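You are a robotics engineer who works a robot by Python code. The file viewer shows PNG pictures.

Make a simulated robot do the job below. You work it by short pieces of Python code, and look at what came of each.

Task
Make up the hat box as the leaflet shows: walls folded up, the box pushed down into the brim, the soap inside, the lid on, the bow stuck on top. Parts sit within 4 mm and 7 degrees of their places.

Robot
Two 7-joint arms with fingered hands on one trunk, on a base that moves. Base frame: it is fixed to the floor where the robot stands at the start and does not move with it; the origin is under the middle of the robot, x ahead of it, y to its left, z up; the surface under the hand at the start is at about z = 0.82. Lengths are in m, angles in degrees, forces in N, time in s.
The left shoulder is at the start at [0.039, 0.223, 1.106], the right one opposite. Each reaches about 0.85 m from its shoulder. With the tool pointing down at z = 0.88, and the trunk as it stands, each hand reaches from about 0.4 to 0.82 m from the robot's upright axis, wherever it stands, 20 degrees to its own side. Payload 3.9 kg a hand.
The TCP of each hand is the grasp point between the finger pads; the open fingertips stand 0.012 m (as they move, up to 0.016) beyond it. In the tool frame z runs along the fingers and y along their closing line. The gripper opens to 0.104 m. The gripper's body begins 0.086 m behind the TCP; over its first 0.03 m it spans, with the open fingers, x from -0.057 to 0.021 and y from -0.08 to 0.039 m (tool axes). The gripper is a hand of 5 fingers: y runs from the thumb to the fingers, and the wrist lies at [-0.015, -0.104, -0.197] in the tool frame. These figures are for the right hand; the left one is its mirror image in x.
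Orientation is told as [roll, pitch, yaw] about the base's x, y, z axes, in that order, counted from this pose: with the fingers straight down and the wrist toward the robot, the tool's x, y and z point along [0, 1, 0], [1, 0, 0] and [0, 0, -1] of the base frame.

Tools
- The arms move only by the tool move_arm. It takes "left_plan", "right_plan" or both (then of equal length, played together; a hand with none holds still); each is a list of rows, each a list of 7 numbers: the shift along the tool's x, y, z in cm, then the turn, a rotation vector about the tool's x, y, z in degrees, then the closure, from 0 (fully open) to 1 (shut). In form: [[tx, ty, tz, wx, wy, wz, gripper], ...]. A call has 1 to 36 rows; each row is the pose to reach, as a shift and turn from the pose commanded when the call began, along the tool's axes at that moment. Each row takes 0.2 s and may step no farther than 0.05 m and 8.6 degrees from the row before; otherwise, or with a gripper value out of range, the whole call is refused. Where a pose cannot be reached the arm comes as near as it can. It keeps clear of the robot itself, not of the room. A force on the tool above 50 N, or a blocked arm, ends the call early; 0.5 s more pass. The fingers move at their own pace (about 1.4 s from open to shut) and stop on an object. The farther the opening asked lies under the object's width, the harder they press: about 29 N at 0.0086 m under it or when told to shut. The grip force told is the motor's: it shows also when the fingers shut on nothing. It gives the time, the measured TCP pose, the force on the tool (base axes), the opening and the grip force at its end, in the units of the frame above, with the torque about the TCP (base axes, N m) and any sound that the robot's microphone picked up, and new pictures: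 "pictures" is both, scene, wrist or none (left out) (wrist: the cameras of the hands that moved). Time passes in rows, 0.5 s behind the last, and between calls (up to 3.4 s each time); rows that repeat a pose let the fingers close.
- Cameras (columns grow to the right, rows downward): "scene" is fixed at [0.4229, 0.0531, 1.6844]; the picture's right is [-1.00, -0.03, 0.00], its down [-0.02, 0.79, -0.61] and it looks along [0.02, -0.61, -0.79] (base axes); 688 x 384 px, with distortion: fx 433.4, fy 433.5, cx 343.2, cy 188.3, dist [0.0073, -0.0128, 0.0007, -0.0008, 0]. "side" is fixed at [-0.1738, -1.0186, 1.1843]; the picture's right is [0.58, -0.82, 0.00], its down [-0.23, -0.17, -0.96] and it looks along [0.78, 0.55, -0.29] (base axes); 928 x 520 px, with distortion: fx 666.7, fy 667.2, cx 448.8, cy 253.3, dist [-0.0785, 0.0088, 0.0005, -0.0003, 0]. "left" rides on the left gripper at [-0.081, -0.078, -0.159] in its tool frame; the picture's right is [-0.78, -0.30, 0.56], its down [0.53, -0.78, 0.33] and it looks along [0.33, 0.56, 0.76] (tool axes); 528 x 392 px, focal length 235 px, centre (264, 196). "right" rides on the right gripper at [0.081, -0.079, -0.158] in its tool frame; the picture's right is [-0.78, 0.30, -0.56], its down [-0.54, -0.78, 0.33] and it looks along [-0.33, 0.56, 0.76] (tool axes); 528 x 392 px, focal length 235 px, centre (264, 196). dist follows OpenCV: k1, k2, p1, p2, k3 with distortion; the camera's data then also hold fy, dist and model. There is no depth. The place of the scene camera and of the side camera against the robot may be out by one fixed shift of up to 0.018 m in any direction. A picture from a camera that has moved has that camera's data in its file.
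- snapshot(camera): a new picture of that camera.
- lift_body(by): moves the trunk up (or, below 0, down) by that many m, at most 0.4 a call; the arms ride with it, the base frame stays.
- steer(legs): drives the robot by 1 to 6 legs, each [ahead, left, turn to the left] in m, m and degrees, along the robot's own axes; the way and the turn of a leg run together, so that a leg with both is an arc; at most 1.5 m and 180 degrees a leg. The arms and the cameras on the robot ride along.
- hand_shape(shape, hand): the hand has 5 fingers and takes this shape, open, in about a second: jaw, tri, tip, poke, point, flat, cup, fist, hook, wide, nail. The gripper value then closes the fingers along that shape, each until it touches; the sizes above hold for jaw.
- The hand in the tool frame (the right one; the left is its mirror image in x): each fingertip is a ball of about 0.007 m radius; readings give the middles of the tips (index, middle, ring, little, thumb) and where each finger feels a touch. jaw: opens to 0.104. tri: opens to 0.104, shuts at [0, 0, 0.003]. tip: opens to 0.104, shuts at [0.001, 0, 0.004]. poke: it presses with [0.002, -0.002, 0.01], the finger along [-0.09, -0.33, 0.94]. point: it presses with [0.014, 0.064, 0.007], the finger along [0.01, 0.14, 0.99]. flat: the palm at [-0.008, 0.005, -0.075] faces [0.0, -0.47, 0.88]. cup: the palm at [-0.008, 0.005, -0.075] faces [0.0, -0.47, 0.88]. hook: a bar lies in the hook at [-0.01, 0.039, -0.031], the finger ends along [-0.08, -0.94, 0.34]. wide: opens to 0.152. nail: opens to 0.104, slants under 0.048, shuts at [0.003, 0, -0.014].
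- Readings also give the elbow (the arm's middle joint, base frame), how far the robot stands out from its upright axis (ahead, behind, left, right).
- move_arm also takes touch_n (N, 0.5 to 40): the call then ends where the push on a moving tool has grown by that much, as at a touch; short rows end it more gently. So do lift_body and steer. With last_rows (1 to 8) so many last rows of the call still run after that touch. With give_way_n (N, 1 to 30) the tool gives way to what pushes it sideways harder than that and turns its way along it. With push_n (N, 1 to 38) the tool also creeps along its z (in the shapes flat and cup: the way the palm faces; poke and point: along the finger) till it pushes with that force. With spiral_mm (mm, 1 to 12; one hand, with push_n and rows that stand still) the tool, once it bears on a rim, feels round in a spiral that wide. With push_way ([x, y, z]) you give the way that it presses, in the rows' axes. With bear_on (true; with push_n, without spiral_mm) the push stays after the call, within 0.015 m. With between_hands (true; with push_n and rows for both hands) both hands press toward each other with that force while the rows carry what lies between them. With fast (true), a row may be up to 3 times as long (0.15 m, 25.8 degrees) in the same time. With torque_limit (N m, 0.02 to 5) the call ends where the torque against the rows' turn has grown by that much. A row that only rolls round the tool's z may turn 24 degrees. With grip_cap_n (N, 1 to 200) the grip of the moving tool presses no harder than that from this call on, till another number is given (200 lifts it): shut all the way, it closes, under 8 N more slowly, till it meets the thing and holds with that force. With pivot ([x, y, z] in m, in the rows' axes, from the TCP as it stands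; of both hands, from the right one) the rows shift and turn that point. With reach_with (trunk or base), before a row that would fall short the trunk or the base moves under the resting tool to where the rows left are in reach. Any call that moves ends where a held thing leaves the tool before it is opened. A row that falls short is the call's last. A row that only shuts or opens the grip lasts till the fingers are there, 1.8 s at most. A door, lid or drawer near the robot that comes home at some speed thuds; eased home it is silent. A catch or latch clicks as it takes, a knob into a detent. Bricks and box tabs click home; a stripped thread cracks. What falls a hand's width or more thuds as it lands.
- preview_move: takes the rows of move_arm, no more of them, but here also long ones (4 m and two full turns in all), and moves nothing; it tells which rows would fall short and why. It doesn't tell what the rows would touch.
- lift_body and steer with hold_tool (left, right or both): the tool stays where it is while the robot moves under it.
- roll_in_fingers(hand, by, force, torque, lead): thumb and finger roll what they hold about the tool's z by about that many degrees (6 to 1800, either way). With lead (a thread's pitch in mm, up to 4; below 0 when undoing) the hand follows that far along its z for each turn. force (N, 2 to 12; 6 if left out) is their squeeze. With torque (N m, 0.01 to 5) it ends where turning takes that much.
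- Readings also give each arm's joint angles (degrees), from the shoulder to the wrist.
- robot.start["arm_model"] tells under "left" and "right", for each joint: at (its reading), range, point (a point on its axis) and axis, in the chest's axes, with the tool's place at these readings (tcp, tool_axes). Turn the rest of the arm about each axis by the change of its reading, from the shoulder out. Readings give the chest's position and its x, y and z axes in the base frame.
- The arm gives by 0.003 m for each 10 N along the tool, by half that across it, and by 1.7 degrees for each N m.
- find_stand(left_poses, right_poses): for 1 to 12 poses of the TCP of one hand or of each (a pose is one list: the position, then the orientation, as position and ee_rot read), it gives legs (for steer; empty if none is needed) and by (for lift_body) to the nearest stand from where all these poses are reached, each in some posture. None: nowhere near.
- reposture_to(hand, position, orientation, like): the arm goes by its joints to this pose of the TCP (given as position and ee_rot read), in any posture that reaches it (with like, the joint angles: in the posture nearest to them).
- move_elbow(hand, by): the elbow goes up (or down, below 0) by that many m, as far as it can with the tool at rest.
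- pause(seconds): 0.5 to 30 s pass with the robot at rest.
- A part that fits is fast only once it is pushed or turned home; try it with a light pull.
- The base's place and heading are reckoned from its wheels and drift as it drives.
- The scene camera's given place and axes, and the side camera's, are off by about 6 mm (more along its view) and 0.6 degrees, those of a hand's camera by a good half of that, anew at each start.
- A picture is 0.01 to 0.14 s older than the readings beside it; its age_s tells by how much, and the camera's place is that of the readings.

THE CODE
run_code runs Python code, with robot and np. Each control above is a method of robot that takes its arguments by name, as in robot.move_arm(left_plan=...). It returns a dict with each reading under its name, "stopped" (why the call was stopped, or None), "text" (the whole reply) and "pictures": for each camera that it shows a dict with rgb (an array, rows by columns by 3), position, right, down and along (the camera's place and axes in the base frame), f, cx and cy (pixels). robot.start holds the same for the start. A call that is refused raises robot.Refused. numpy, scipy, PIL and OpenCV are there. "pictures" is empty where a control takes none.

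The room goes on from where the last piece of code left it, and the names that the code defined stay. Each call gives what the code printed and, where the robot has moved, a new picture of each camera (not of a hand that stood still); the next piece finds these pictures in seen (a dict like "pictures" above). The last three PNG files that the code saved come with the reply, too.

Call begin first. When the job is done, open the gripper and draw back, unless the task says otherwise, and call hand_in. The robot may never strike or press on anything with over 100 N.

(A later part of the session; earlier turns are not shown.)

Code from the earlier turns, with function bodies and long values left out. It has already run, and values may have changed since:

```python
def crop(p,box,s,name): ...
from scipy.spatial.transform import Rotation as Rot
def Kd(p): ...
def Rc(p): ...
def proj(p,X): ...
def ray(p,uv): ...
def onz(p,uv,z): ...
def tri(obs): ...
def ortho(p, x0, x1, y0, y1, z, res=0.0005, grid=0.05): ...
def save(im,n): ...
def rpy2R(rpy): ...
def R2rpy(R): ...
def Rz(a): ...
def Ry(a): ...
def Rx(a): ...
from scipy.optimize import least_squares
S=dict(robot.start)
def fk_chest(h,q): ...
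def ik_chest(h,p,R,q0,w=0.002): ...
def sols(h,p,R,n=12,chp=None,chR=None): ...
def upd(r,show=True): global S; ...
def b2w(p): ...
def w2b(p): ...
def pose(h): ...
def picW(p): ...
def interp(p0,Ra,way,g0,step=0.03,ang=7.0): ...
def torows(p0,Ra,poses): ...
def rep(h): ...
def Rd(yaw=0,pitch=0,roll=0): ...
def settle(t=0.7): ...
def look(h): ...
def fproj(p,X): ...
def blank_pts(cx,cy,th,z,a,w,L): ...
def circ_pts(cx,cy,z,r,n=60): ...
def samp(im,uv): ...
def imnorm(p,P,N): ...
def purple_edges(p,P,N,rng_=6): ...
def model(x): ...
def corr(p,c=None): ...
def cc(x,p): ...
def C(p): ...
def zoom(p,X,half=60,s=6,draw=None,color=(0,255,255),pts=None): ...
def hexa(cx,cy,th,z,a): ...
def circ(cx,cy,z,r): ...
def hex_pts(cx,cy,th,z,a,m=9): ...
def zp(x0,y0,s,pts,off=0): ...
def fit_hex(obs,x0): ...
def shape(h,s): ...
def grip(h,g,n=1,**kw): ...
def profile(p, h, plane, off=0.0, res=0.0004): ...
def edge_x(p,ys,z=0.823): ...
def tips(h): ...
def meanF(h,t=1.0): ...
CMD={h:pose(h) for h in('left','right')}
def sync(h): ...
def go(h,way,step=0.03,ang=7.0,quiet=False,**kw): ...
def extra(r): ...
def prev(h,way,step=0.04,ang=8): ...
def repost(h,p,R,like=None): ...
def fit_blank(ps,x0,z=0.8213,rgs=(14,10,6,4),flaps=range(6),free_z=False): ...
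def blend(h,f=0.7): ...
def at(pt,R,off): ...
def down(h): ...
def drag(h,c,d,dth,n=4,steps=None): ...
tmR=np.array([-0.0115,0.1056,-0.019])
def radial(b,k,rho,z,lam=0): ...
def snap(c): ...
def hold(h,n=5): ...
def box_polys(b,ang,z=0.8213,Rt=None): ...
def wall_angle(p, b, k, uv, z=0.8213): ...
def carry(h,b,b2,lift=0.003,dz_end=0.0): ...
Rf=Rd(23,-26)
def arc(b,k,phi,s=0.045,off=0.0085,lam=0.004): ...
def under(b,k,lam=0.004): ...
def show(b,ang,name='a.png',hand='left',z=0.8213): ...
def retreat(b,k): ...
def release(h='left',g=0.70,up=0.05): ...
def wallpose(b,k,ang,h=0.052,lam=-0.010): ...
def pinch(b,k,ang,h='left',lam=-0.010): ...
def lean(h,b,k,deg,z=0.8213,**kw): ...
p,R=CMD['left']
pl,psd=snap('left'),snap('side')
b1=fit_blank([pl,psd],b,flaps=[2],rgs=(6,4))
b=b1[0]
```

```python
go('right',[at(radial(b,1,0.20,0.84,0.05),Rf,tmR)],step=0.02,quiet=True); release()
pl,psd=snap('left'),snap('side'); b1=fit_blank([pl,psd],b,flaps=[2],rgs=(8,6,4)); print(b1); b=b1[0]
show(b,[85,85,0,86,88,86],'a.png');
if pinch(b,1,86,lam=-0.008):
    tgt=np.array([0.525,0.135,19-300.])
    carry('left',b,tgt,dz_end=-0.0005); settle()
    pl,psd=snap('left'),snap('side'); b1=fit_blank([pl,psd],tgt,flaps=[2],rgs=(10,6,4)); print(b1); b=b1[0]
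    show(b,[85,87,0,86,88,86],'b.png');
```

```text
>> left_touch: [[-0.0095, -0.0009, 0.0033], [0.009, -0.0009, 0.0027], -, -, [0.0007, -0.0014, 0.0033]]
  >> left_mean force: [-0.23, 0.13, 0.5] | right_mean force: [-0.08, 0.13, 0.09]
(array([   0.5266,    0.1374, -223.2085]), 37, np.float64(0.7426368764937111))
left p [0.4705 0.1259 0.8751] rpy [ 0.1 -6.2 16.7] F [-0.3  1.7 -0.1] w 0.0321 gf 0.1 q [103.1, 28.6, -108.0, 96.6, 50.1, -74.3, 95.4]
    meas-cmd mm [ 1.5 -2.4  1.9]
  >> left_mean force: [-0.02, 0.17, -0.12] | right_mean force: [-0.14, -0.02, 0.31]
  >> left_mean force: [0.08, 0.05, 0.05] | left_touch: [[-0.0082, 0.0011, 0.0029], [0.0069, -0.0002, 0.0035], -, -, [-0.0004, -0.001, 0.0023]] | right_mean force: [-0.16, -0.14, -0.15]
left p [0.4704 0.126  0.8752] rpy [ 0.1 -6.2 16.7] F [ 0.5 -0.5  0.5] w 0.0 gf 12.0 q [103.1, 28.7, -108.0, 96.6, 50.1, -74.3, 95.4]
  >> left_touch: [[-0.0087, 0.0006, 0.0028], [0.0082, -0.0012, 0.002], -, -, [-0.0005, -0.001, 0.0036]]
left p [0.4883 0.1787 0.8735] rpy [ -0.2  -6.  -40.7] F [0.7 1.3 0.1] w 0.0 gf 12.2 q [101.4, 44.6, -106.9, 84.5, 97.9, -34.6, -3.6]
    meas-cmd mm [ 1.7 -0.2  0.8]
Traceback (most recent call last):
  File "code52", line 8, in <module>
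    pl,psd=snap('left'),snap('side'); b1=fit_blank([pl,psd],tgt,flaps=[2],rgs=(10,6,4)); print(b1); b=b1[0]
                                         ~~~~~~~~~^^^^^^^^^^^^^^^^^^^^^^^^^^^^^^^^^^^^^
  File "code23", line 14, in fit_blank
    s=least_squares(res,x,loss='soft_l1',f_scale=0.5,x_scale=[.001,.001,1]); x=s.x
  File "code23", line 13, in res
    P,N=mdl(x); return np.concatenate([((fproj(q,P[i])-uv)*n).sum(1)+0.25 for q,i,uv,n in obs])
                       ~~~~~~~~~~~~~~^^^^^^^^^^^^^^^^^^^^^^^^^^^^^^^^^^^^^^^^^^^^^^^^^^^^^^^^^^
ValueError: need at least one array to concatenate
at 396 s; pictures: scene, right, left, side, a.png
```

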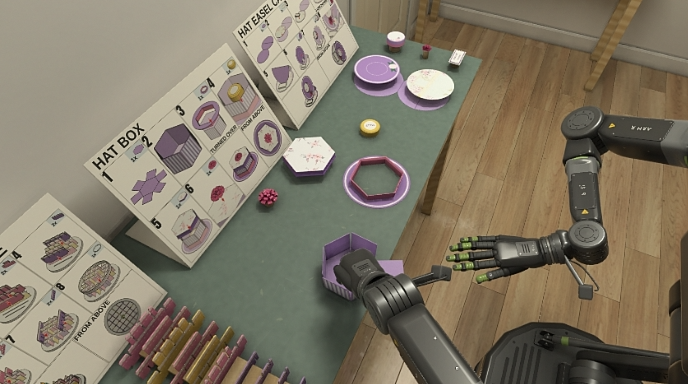

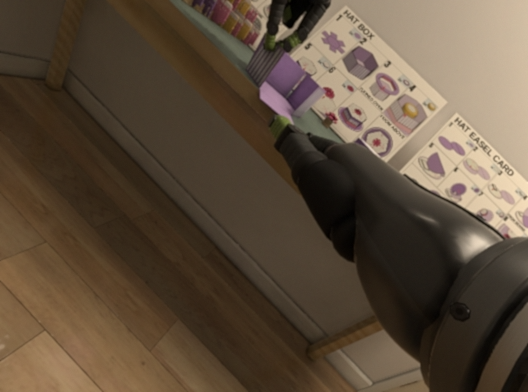

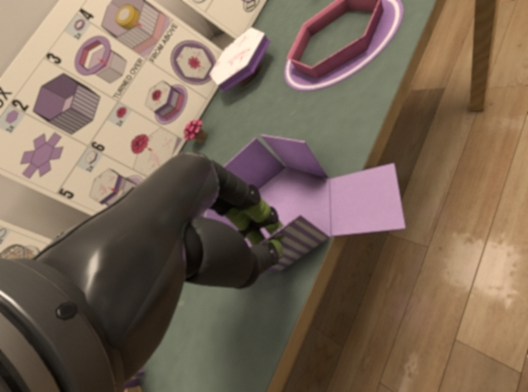

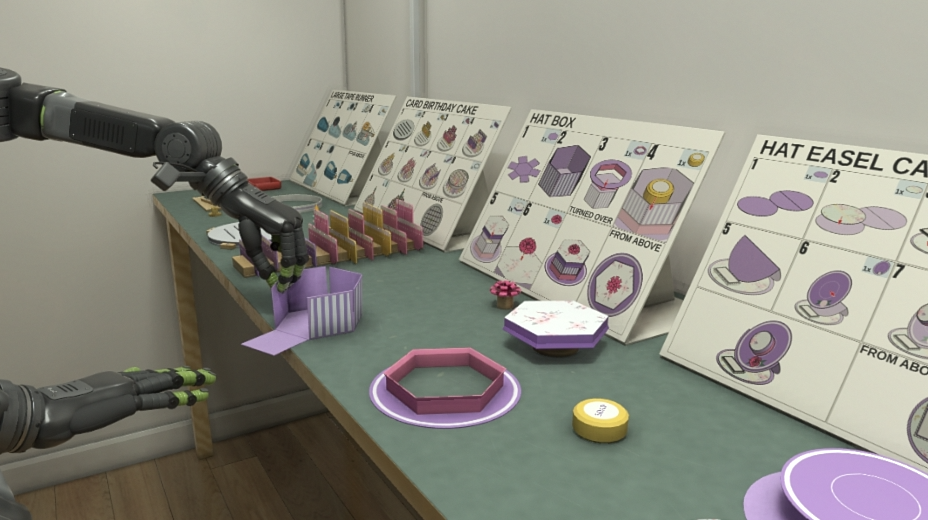

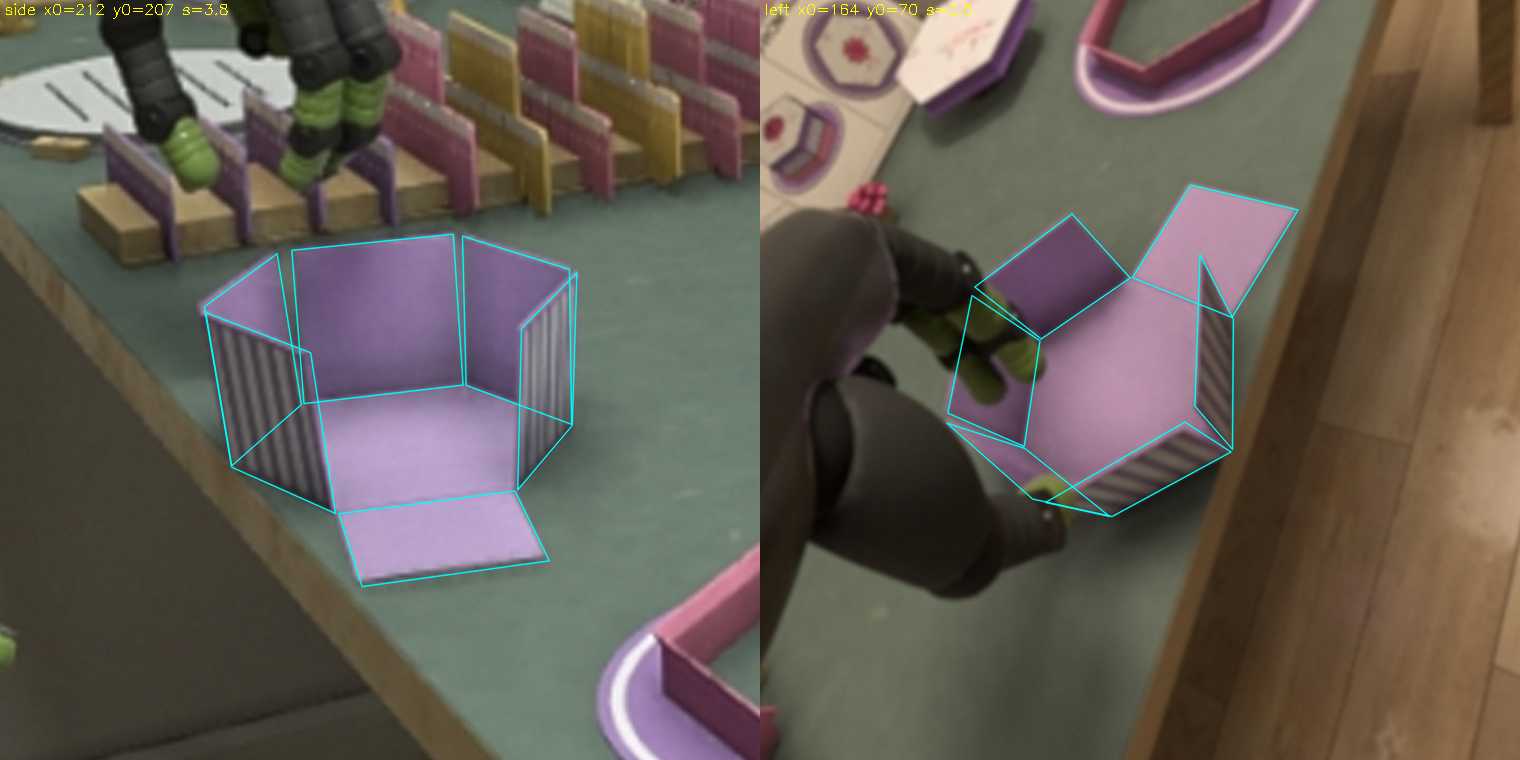

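```python
def box_full(x):
    # x: cx,cy,th,z,tiltx,tilty, 6 wall angles
    Rt=Rot.from_rotvec(np.radians([x[4],x[5],0])).as_matrix()
    return box_polys(x[:3],x[6:12],x[3],Rt)
def box_samples(x):
    P=[];T=[];K=[]
    for k,Q in enumerate(box_full(x)):
        es=[(1,2,9),(3,0,7)]+([(0,1,6),(2,3,6)] if x0flat[k] else [])
        for a,c,m in es:
            for f in np.linspace(.12,.88,m): P.append(Q[a]+(Q[c]-Q[a])*f); T.append(Q[c]-Q[a]); K.append(k)
    return np.array(P),np.array(T),np.array(K)
def visible(q,P,K,polys):
    o=q['position']; v=np.ones(len(P),bool)
    for k,Q in enumerate(polys):
        e1=Q[1]-Q[0]; e2=Q[3]-Q[0]; n=np.cross(e1,e2); d=P-o
        t=((Q[0]-o)@n)/(d@n); X=o+d*t[:,None]-Q[0]; u=X@e1/(e1@e1); w=X@e2/(e2@e2)
        v&=~((K!=k)&(t<0.995)&(u>-.06)&(u<1.06)&(w>-.06)&(w<1.06))
    return v
def grad_edges(q,P,T,rg,mask=None,thr=5):
    uv=fproj(q,P); t=fproj(q,P+T/np.linalg.norm(T,axis=1)[:,None]*1e-3)-uv; t/=np.linalg.norm(t,axis=1)[:,None]; n=np.c_[t[:,1],-t[:,0]]
    ts=np.arange(-rg-1,rg+1.01,.25); H,Wd=q['rgb'].shape[:2]
    Cc=np.mean([samp(q['rgb'],uv[:,None]+n[:,None]*ts[None,:,None]+t[:,None]*o) for o in(-1.5,-.5,.5,1.5)],0)
    g=np.linalg.norm(Cc[:,6:]-Cc[:,:-6],axis=2)/1.5; tg=ts[3:-3]
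    idx=[];U=[];N=[]
    for i in range(len(P)):
        if mask is not None and not mask[i]: continue
        if not(rg+3<uv[i,0]<Wd-rg-3 and rg+3<uv[i,1]<H-rg-3): continue
        j=np.argmax(g[i]*np.exp(-.5*(tg/(1.2*rg))**2)); 
        while 0<j<len(tg)-1 and g[i,j+1]>g[i,j]: j+=1
        while 0<j<len(tg)-1 and g[i,j-1]>g[i,j]: j-=1
        if g[i,j]<thr or j in(0,len(tg)-1): continue
        idx.append(i);U.append(uv[i]+n[i]*tg[j]);N.append(n[i])
    return np.array(idx,int),np.array(U).reshape(-1,2),np.array(N).reshape(-1,2)
def handmask(q,P):
    c=samp(q['rgb'],fproj(q,P)); dark=(c.max(1)<75)&(np.abs(c[:,2]-c[:,1])<9); green=(c[:,1]-c[:,2]>32)&(c[:,1]>c[:,0]-3)
    return ~(dark|green)
def fit_box(ps,x0,sig=(.01,.01,10,.0003,.2,.2,3,3,3,3,3,3),rgs=(5,3,2,2),extra_mask=None):
    global x0flat
    x0=np.array(x0,float); x=x0.copy(); x0flat=x0[6:]<45; sig=np.array(sig,float)
    for rg in rgs:
        P,T,K=box_samples(x); obs=[]
        for p in ps:
            q=C(p); m=visible(q,P,K,box_full(x))&handmask(q,P)
            if extra_mask is not None: m&=extra_mask(q,P)
            i,U,N=grad_edges(q,P,T,rg,m)
            if len(i): obs.append((q,i,U,N))
        def res(x):
            P=box_samples(x)[0]; return np.r_[np.concatenate([((fproj(q,P[i])-U)*N).sum(1) for q,i,U,N in obs]),(x-x0)/sig*0.7]
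        s=least_squares(res,x,loss='cauchy',f_scale=0.7,x_scale=sig); x=s.x
    return x,len(s.fun)-12,np.median(np.abs(s.fun[:-12]))
def showx(ps,x,name='a.png',more=[]):
    ims=[]
    for p in ps:
        c=[x[0],x[1],x[3]+0.03]
        ims.append(zoom(p,c,*{'side':(95,4),'scene':(47.5,8)}.get(p['cam'],(127,3)),box_full(x)+more)[:760,:760])
    save(np.hstack(ims),name)
pl,psd,psc=snap('left'),snap('side'),snap('scene')
X,n,e=fit_box([pl,psd,psc],[0.527,0.137,-280,0.822,0,0,84,87,0,86,88,86],sig=(.01,.01,10,.002,1.5,1.5,3,3,3,3,3,3),rgs=(8,5,3,2,2)); print(X,n,e)
showx([psd,pl],X)
```

```text
[   0.5309    0.1436 -274.9688    0.8218    0.0071    0.1196   82.2979   88.7241    1.2715   87.6059   89.2933   86.1902] 221 0.26196817366087377
at 396 s; pictures: a.png
```

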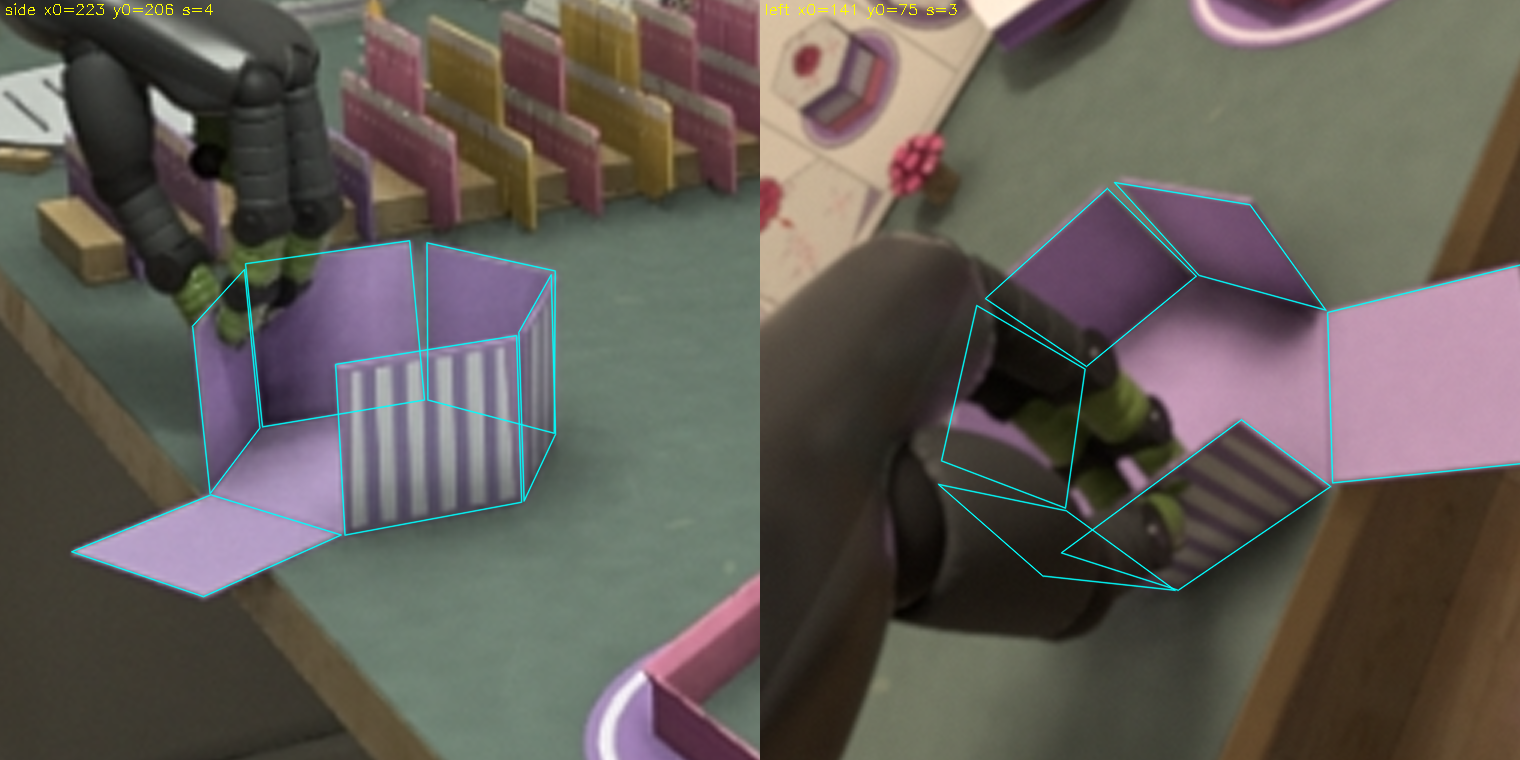

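```python
b=X[:3].copy(); Rf=Rd(25,-26)
lean('left',b,1,2,quiet=True)
under(b,2,lam=0.0); blend('right')
go('right',[at(arc(b,2,ph,lam=0),Rf,tmR) for ph in list(range(0,85,6))],step=0.005,touch_n=3); settle()
ps=[snap('side'),snap('left'),snap('scene')]; X[8]=85; X,n,e=fit_box(ps,X); print(X,n,e); b=X[:3].copy()
showx(ps[:2],X,'a.png')
go('right',[at(arc(b,2,ph,lam=0),Rf,tmR) for ph in (90,96,102,108,113,117)],step=0.004,touch_n=3); settle(1.5)
ps=[snap('side'),snap('left'),snap('scene')]; X[8]=117; X,n,e=fit_box(ps,X); print(X,n,e); b=X[:3].copy()
showx(ps[:2],X,'b.png')
go('right',[at(radial(b,2,0.10,0.868,0.0),Rf,tmR)],step=0.006,quiet=True); settle(1)
ps=[snap('side'),snap('left'),snap('scene')]; X[8]=85; X,n,e=fit_box(ps,X); print(X,n,e); b=X[:3].copy()
showx(ps[:2],X,'c.png')
```

```text
>> left_touch: [[-0.0089, 0.0012, 0.0028], [0.0097, -0.0008, 0.0032], -, -, [0.0003, -0.0007, 0.0035]]
  >> left_touch: [[-0.0096, 0.0004, 0.003], [0.0087, -0.0015, 0.003], -, -, [0.0002, -0.0015, 0.0032]]
  >> left_touch: [[-0.0093, 0.0014, 0.0036], [0.0088, -0.0007, 0.0033], -, -, [0.0006, -0.001, 0.0026]]
right p [0.3582 0.0738 0.7398] rpy [ -0.1 -26.1  25.1] F [-0.4 -0.8  0.6] w 0.0001 gf 0.0 q [62.3, 19.5, -96.9, 103.3, -9.6, -62.6, 86.0]
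    meas-cmd mm [ 1.2 -1.3  1.2]
  >> left_touch: [[-0.0091, 0.0012, 0.003], [0.0087, -0.0006, 0.0031], -, -, [0.0007, -0.0018, 0.0029]]
right p [0.3864 0.0898 0.8008] rpy [ -0.2 -26.1  25.1] F [-0.3 -0.3  0.9] w 0.0001 gf 0.1 q [69.0, 17.6, -92.5, 103.9, 0.7, -64.1, 80.5]
    meas-cmd mm [-0.3  0.8 -1. ]
[   0.5316    0.1447 -275.7135    0.8221   -0.0772    0.1408   85.1061   86.4935   84.3162   85.5894   88.7828   88.2114] 164 0.25973075032960236
  >> left_touch: [[-0.0076, 0.0014, 0.0031], [0.0093, -0.0007, 0.0033], -, -, [0.0014, -0.0007, 0.0023]]
right p [0.4102 0.1018 0.7998] rpy [ -0.2 -26.1  25.1] F [-0.2 -0.5 -0.1] w 0.0001 gf 0.1 q [70.3, 14.8, -92.3, 97.6, 2.4, -60.6, 80.1]
    meas-cmd mm [-0.5  0.3 -2.1]
[   0.531     0.145  -275.2181    0.822    -0.121     0.0485   85.4291   86.985   118.8805   85.2258   87.7234   87.4977] 155 0.26329562745364404
  >> left_touch: [[-0.0088, 0.001, 0.0019], [0.0092, -0.0012, 0.0029], -, -, [0.0004, -0.0012, 0.0031]]
[   0.5301    0.1426 -276.4641    0.8221   -0.1311    0.0944   84.0927   86.6298   82.6351   86.6687   88.2554   86.1943] 169 0.2638178464467089
at 414 s; pictures: scene, right, side, a.png, b.png, c.png
```

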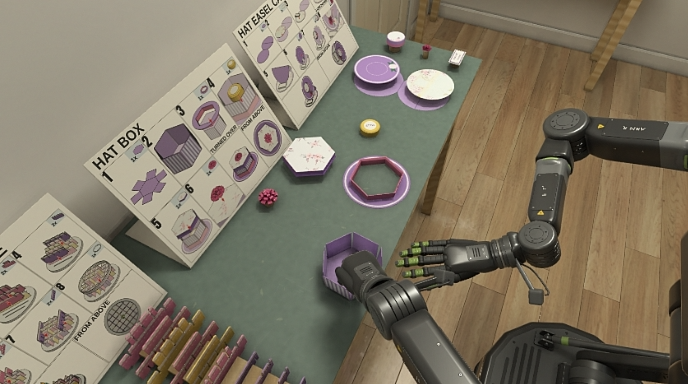

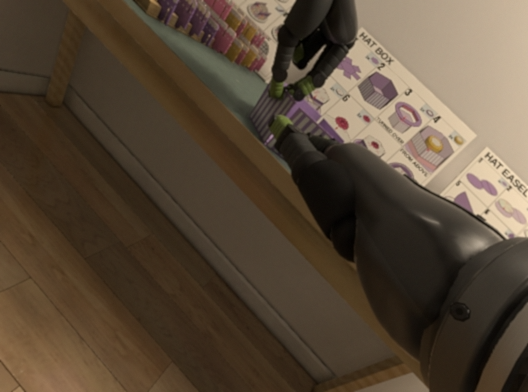

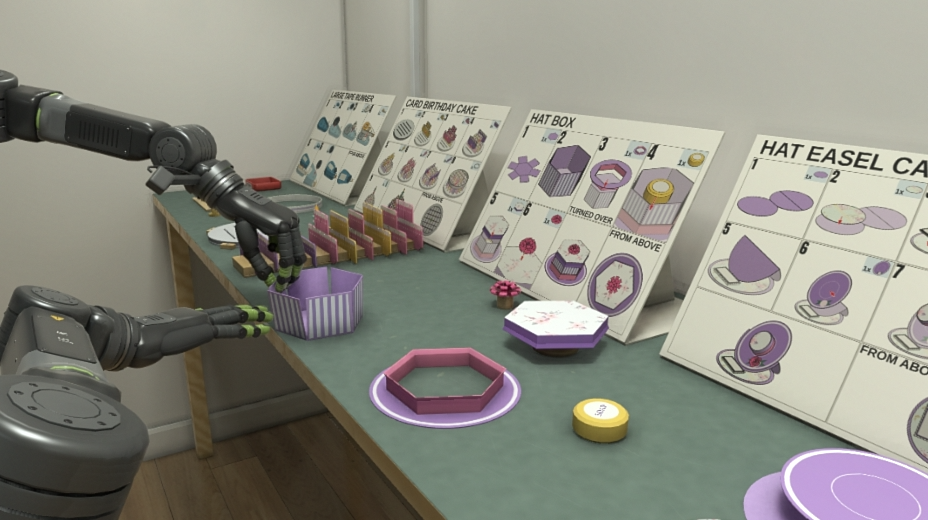

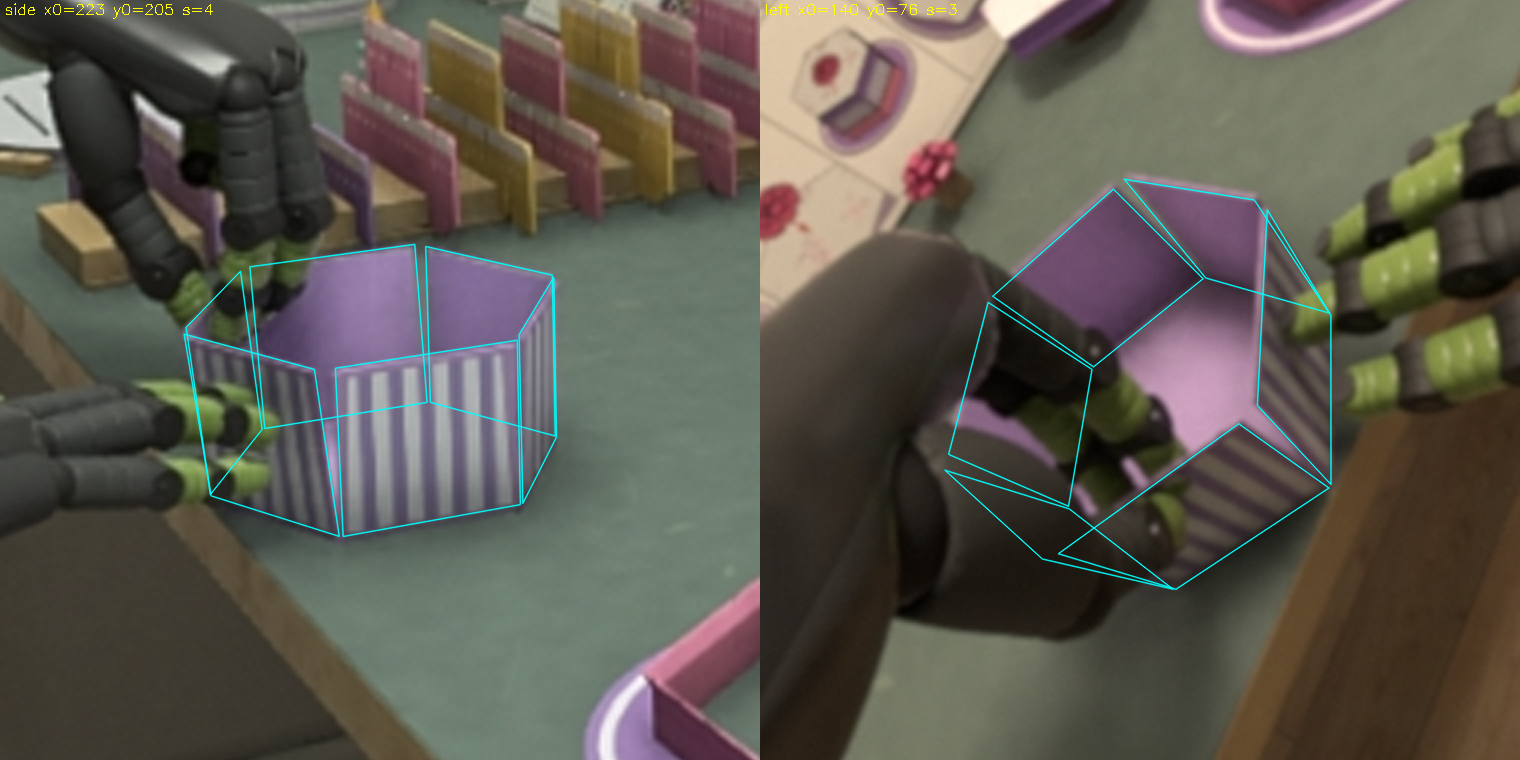

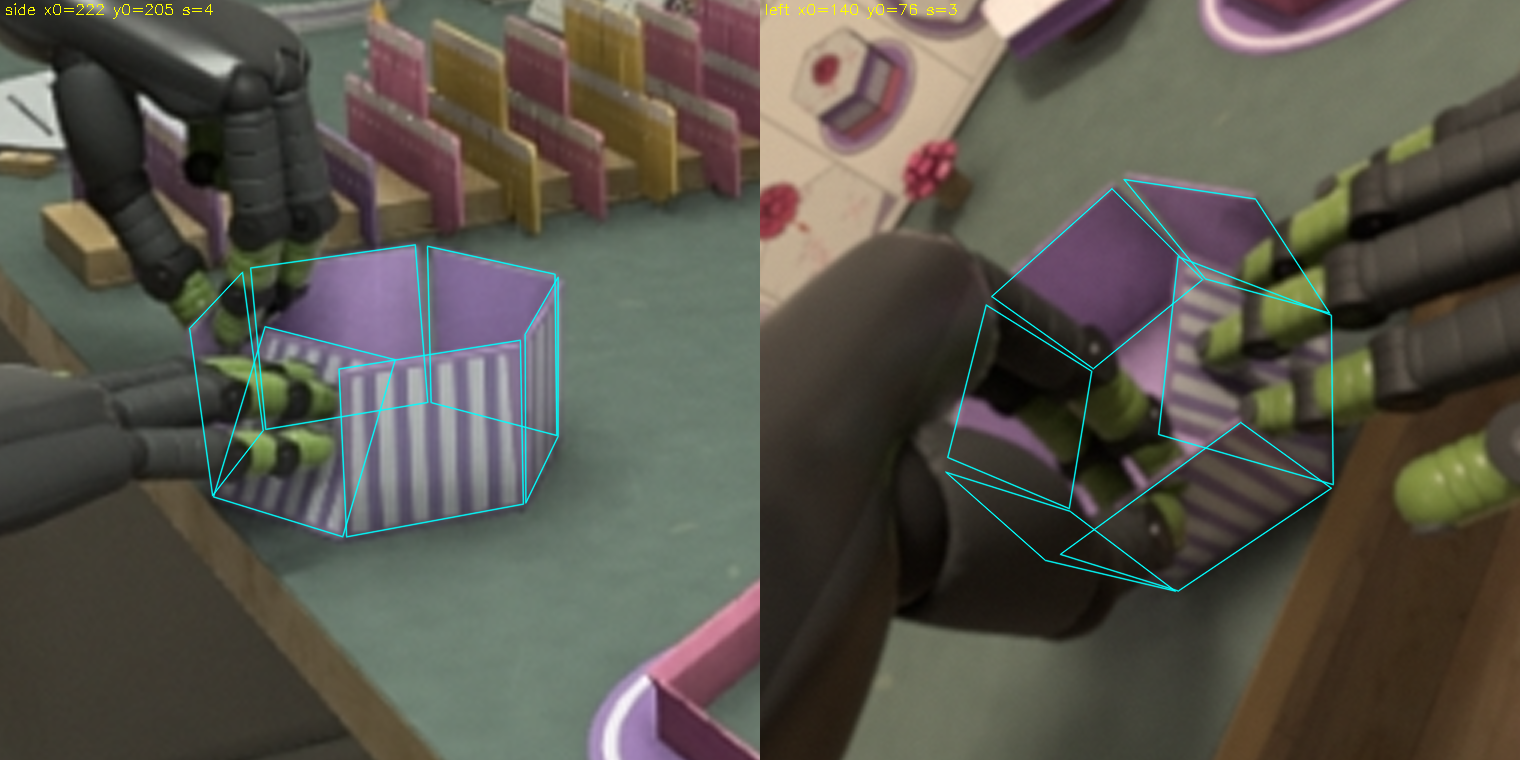

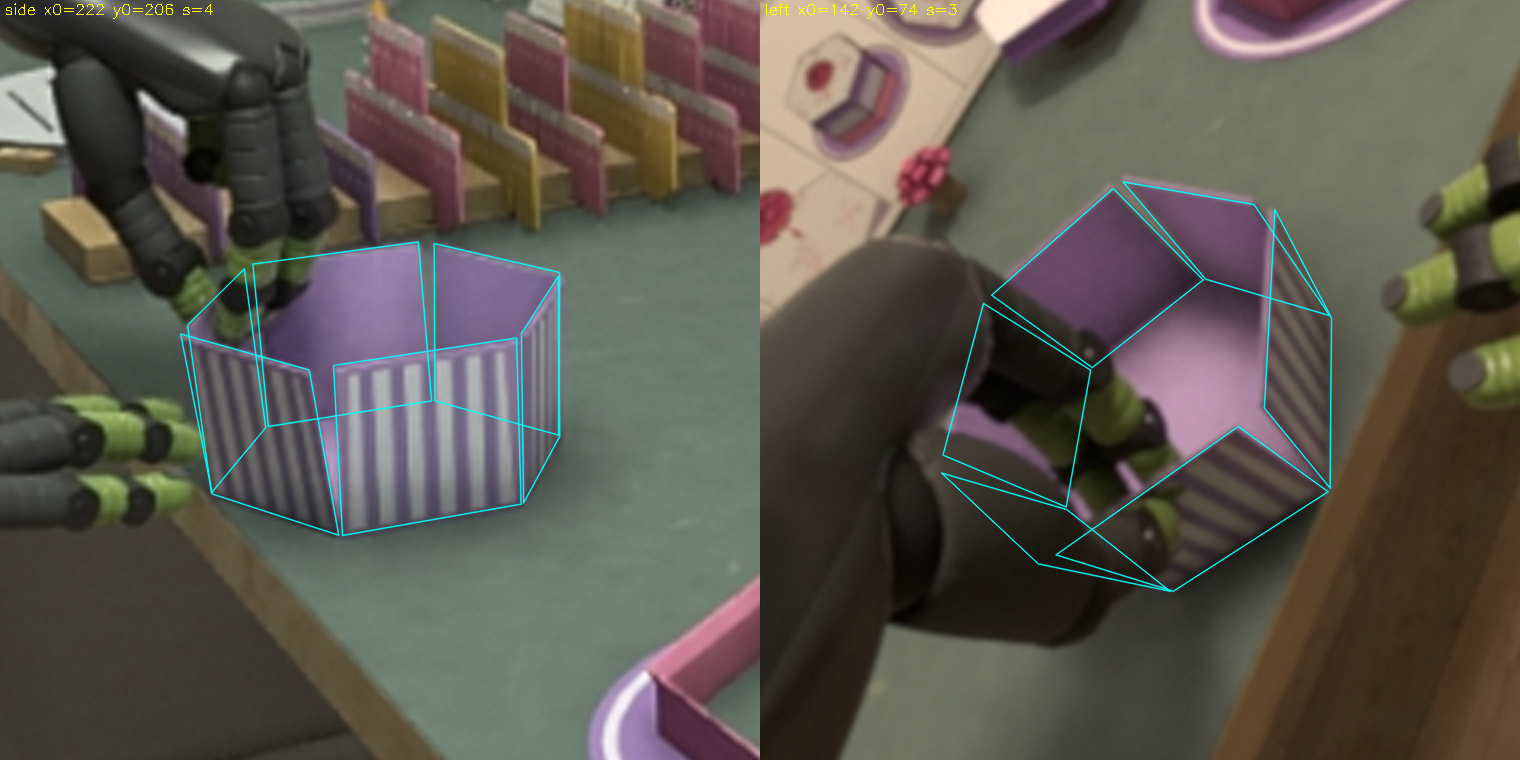

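```python
blend('right')
go('right',[at(arc(b,2,ph,lam=0),Rf,tmR) for ph in (75,85,95,105,112,117,120.5)],step=0.004,touch_n=3); settle(3)
ps=[snap('side'),snap('left'),snap('scene')]; X[8]=121; X,n,e=fit_box(ps,X); print(X,n,e); b=X[:3].copy()
go('right',[at(radial(b,2,0.10,0.868,0.0),Rf,tmR)],step=0.006,quiet=True)
go('right',[at(radial(b,2,0.20,0.87,0.06),Rf,tmR),([0.33,-0.25,0.95],Rd(15,-10)),([0.42,-0.36,1.03],Rd(0,0))],step=0.025); shape('right','jaw'); blend('right')
ps=[snap('side'),snap('left'),snap('scene')]; X[8]=85; X,n,e=fit_box(ps,X); print(X,n,e); b=X[:3].copy()
showx(ps[:2],X,'a.png')
```

```text
>> left_touch: [[-0.009, 0.0012, 0.0033], [0.0078, 0.0002, 0.0035], -, -, [-0.0004, -0.0007, 0.003]]
right p [0.4106 0.1019 0.8009] rpy [  0.3 -25.9  24.9] F [-0.4  0.5  0.3] w 0.0001 gf 0.0 q [70.1, 15.0, -91.7, 97.7, 2.8, -60.4, 79.7]
    meas-cmd mm [-0.9  0.8 -0.1]
[   0.53      0.1434 -276.2291    0.822    -0.1607    0.094    85.2741   86.9439  120.9415   85.1887   87.4562   86.8719] 153 0.2551197318240395
  >> left_touch: [[-0.0092, 0.0019, 0.0033], [0.0087, -0.0009, 0.0035], -, -, [-0.0007, -0.0013, 0.0027]]
  >> left_touch: [[-0.0092, 0.0015, 0.0028], [0.0081, 0.0001, 0.0029], -, -, [0.0004, -0.0012, 0.0031]]
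right p [ 0.4217 -0.3639  1.0286] rpy [0.1 0.2 0.3] F [ 0.1  0.2 -0.3] w 0.0001 gf 0.1 q [104.4, 66.2, -79.8, 96.9, 77.0, -75.8, 31.2]
    meas-cmd mm [ 1.7 -3.9 -1.4]
  >> left_touch: [[-0.0093, 0.0006, 0.0027], [0.007, -0.001, 0.0023], -, -, [-0.0002, -0.0002, 0.0024]]
[   0.5306    0.1433 -275.5696    0.8219   -0.1753    0.0996   85.8251   86.9447   89.5555   84.9228   88.9742   88.2218] 152 0.2357846510486464
at 431 s; pictures: scene, right, side, a.png
```

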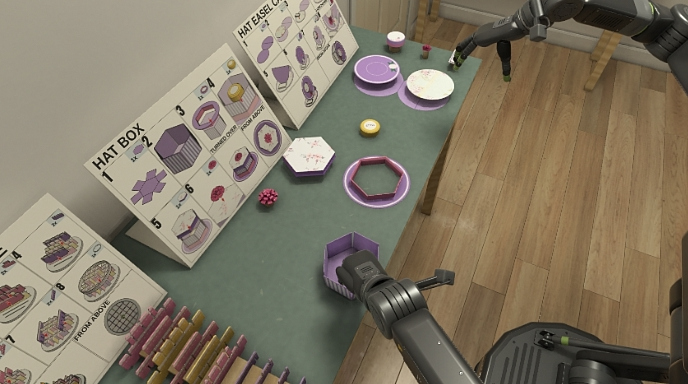

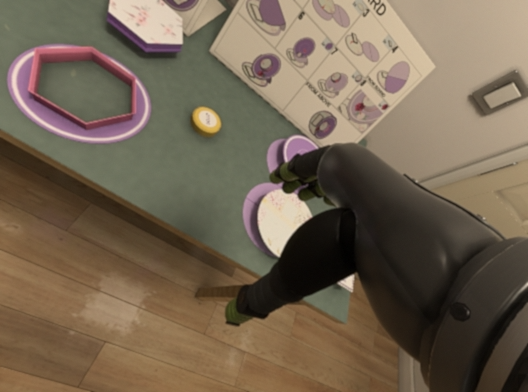

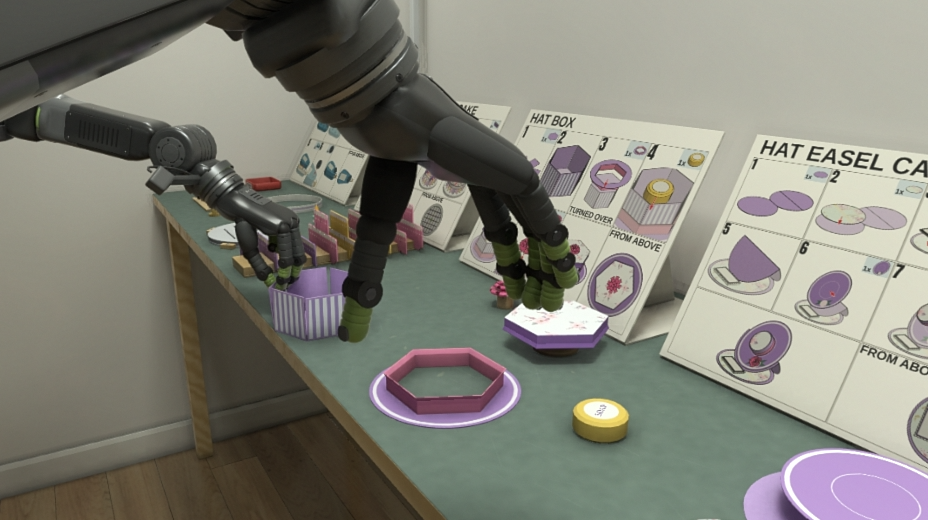

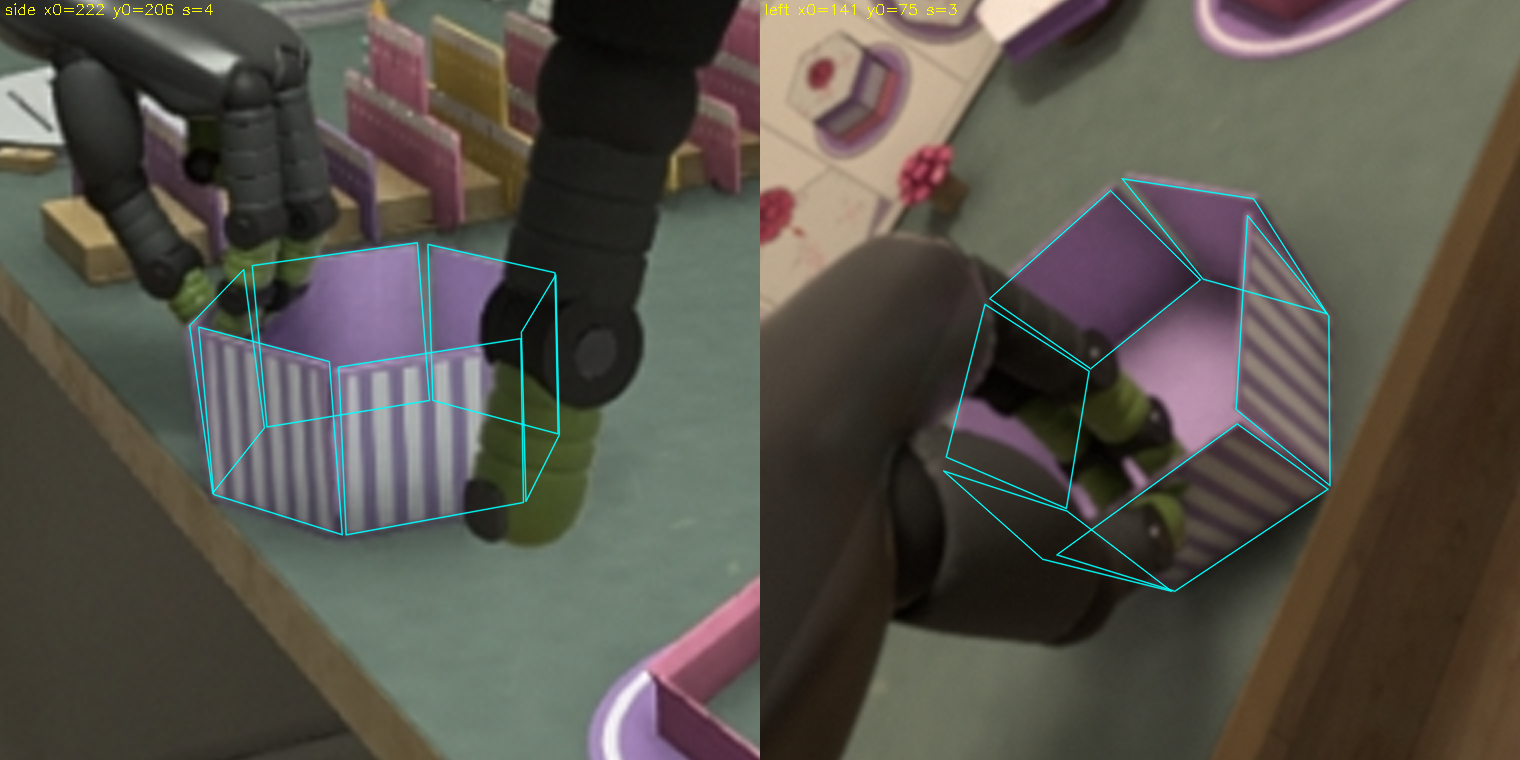

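```python
tgt=np.array([0.565,0.12,-298.0])
carry('left',b,tgt,lift=0.004); release(up=0.07)
ps=[snap('side'),snap('left'),snap('scene')]; X[:3]=tgt; X,n,e=fit_box(ps,X,rgs=(8,5,3,2,2)); print(X,n,e); b=X[:3].copy()
showx(ps[:2],X,'a.png')
go('left',[([0.42,0.26,1.04],Rd(-15))]); go('right',[([0.33,-0.30,1.06],Rd(0))])
r=upd(robot.steer(legs=[[0.20,0,0]])); extra(r); settle(); print(S['robot x, y, heading'],b2w(np.r_[S['robot x, y, heading'][:2],0])); sync('left'); sync('right')
```

```text
>> left_touch: [[-0.0095, 0.0004, 0.0025], [0.0081, -0.0006, 0.0032], -, -, [0.0011, -0.0005, 0.0028]]
left p [0.5372 0.1696 0.8746] rpy [  0.   -7.8 -63.3] F [-0.2 -0.1 -0.5] w 0.0 gf 12.0 q [89.5, 31.7, -87.7, 52.0, 122.1, -55.6, -55.5]
    meas-cmd mm [ 0.1 -1.5  2. ]
  >> left_mean force: [-0.17, -0.07, 0.13] | right_mean force: [0.12, 0.02, -0.1]
[   0.5637    0.1219 -299.5356    0.8213   -0.1408    0.0859   84.2985   85.9819   90.57     85.1688   87.3228   85.4658] 144 0.27826812628753145
left p [0.4206 0.2583 1.0364] rpy [  0.3  -0.1 -15. ] F [-0.3 -0.2  0.3] w 0.0328 gf 0.1 q [128.3, 56.5, -109.8, 100.7, 90.3, -61.6, 30.6]
    meas-cmd mm [ 0.6 -1.7 -3.6]
right p [ 0.3322 -0.2985  1.0588] rpy [ 0.1  0.1 -0. ] F [-0.7  1.1 -0.2] w 0.0968 gf 0.0 q [111.0, 70.3, -78.5, 118.1, 79.6, -85.5, 47.5]
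    meas-cmd mm [ 2.2  1.5 -1.2]
[-0.0506, -0.3208, -22.1] [0.0728 0.0042 0.    ]
at 449 s; pictures: scene, right, left, side, a.png
```

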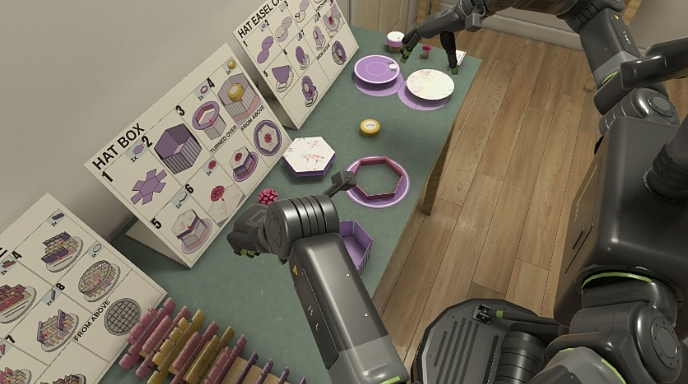

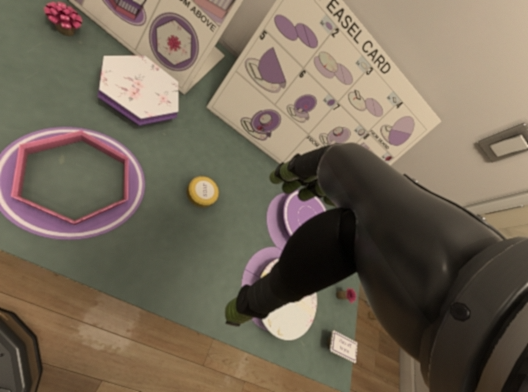

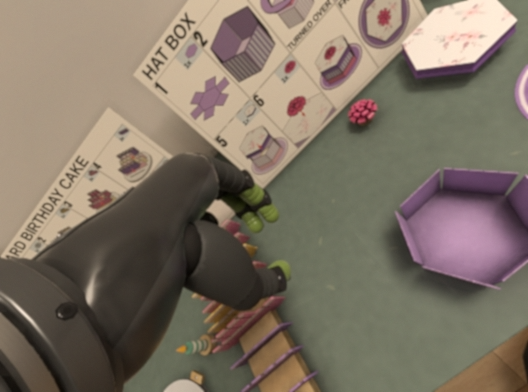

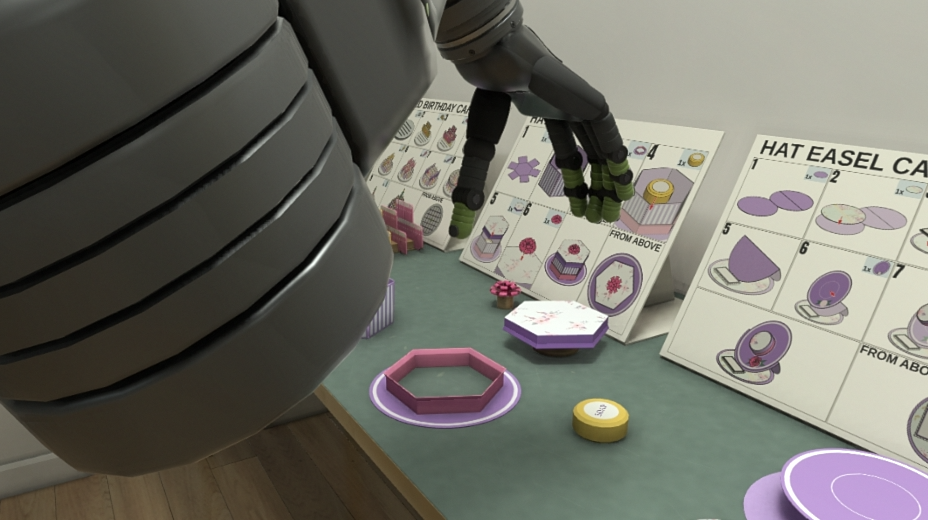

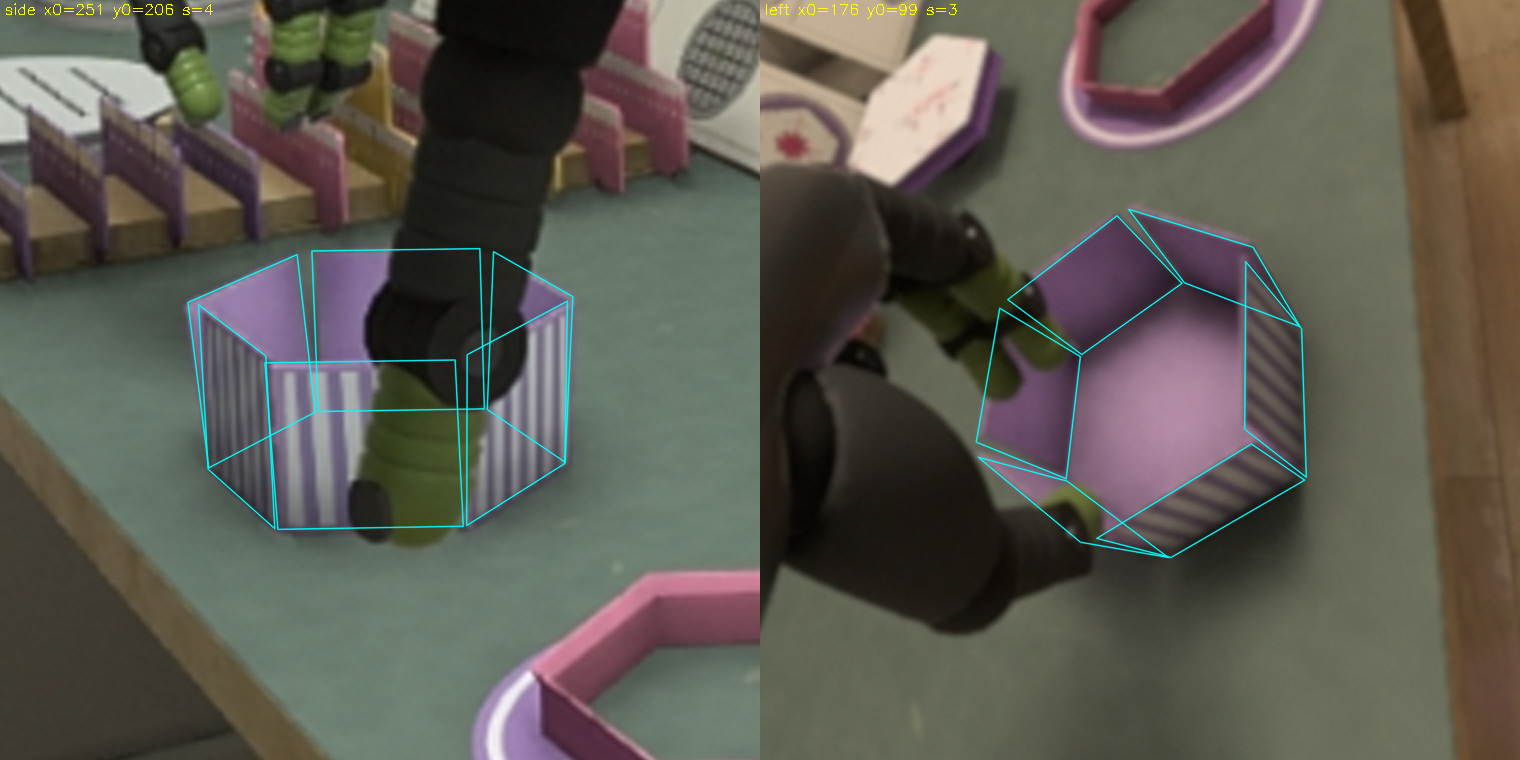

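```python
def fit_brim(ps,x0=(0.577,-0.1148),z=0.8217,rgs=(8,5,3)):
    x=np.array(x0,float)
    for rg in rgs:
        P,N=circ_pts(x[0],x[1],z,0.0847,90); obs=[]
        for p in ps:
            q=C(p); e=purple_edges(q,P,N,rg)
            if e: obs.append((q,np.array([a[0] for a in e]),np.array([a[1] for a in e]),np.array([a[2] for a in e])))
        def res(x):
            P,N=circ_pts(x[0],x[1],z,0.0847,90); return np.concatenate([((fproj(q,P[i])-uv)*n).sum(1)+0.25 for q,i,uv,n in obs])
        s=least_squares(res,x,loss='cauchy',f_scale=0.5,x_scale=[.001,.001]); x=s.x
    return x,len(s.fun),round(float(np.median(np.abs(s.fun))),2)
print('side',fit_brim([snap('side')]),'scene',fit_brim([snap('scene')]))
r=upd(robot.move_elbow(hand='right',by=-0.15)); extra(r); blend('right'); rep('right')
r=upd(robot.move_elbow(hand='left',by=-0.12)); extra(r); blend('left'); rep('left')
RV=[]
for p,R in (([0.56,-0.26,1.0],Rd(0)),([0.60,-0.22,0.97],Rd(20)),([0.58,-0.30,0.98],Rd(10))):
    go('right',[(p,R)],quiet=True); q=look('right'); RV.append(q); print('right',fit_brim([q]))
go('right',[([0.58,-0.42,1.0],Rd(10))]); blend('right')
LV=[]
for p,R in (([0.60,0.18,1.0],Rd(-30)),([0.58,0.05,1.0],Rd(-15)),([0.60,0.0,0.98],Rd(-30))):
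    go('left',[(p,R)],quiet=True); q=look('left'); LV.append(q); print('left',fit_brim([q]))
print(fit_box([LV[0]],X,rgs=(8,5,3,2))); print(fit_box([snap('side'),snap('scene')],X,rgs=(8,5,3,2)))
```

```text
side (array([ 0.577 , -0.1149]), 66, 0.14) scene (array([ 0.5768, -0.1151]), 76, 0.15)
  >> right hand out of reach, approached as far as the arm can: row 1
right p [ 0.5321 -0.2982  1.0587] rpy [0.1 0.2 0.2] F [0.6 0.4 0.1] w 0.0968 gf 0.1 q [67.0, 49.7, -18.9, 118.0, 61.1, -115.0, 36.9]
left p [0.6196 0.2601 1.0375] rpy [ -0.   -0.1 -15. ] F [ 0.3 -0.3  0.1] w 0.0328 gf 0.1 q [86.8, 53.1, -54.7, 100.5, 71.8, -85.8, 26.5]
right (array([ 0.5741, -0.1132]), 74, 0.13)
right (array([ 0.5738, -0.1128]), 89, 0.29)
right (array([ 0.5748, -0.1128]), 60, 0.19)
right p [ 0.5805 -0.4207  0.998 ] rpy [ 0.2  0.  10. ] F [0.6 0.2 1.1] w 0.0968 gf 0.1 q [57.8, 68.2, -24.2, 98.3, 74.0, -84.4, 8.2]
    meas-cmd mm [ 0.5 -0.7 -2. ]
left (array([ 0.574 , -0.1153]), 57, 0.1)
left (array([ 0.5743, -0.1138]), 74, 0.06)
left (array([ 0.5737, -0.1134]), 90, 0.09)
(array([   0.5625,    0.1152, -299.1645,    0.8161,   -0.1751,    0.092 ,   79.8204,   80.1978,   88.5817,   87.2152,   90.0122,   85.5793]), 96, np.float64(0.01625945799757377))
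(array([   0.5616,    0.1191, -300.8701,    0.8213,   -0.1516,    0.0969,   83.3917,   83.0909,   90.3664,   77.1543,   87.2466,   84.89  ]), 54, np.float64(0.43827730576672974))
at 472 s; pictures: scene, right, left, side
```

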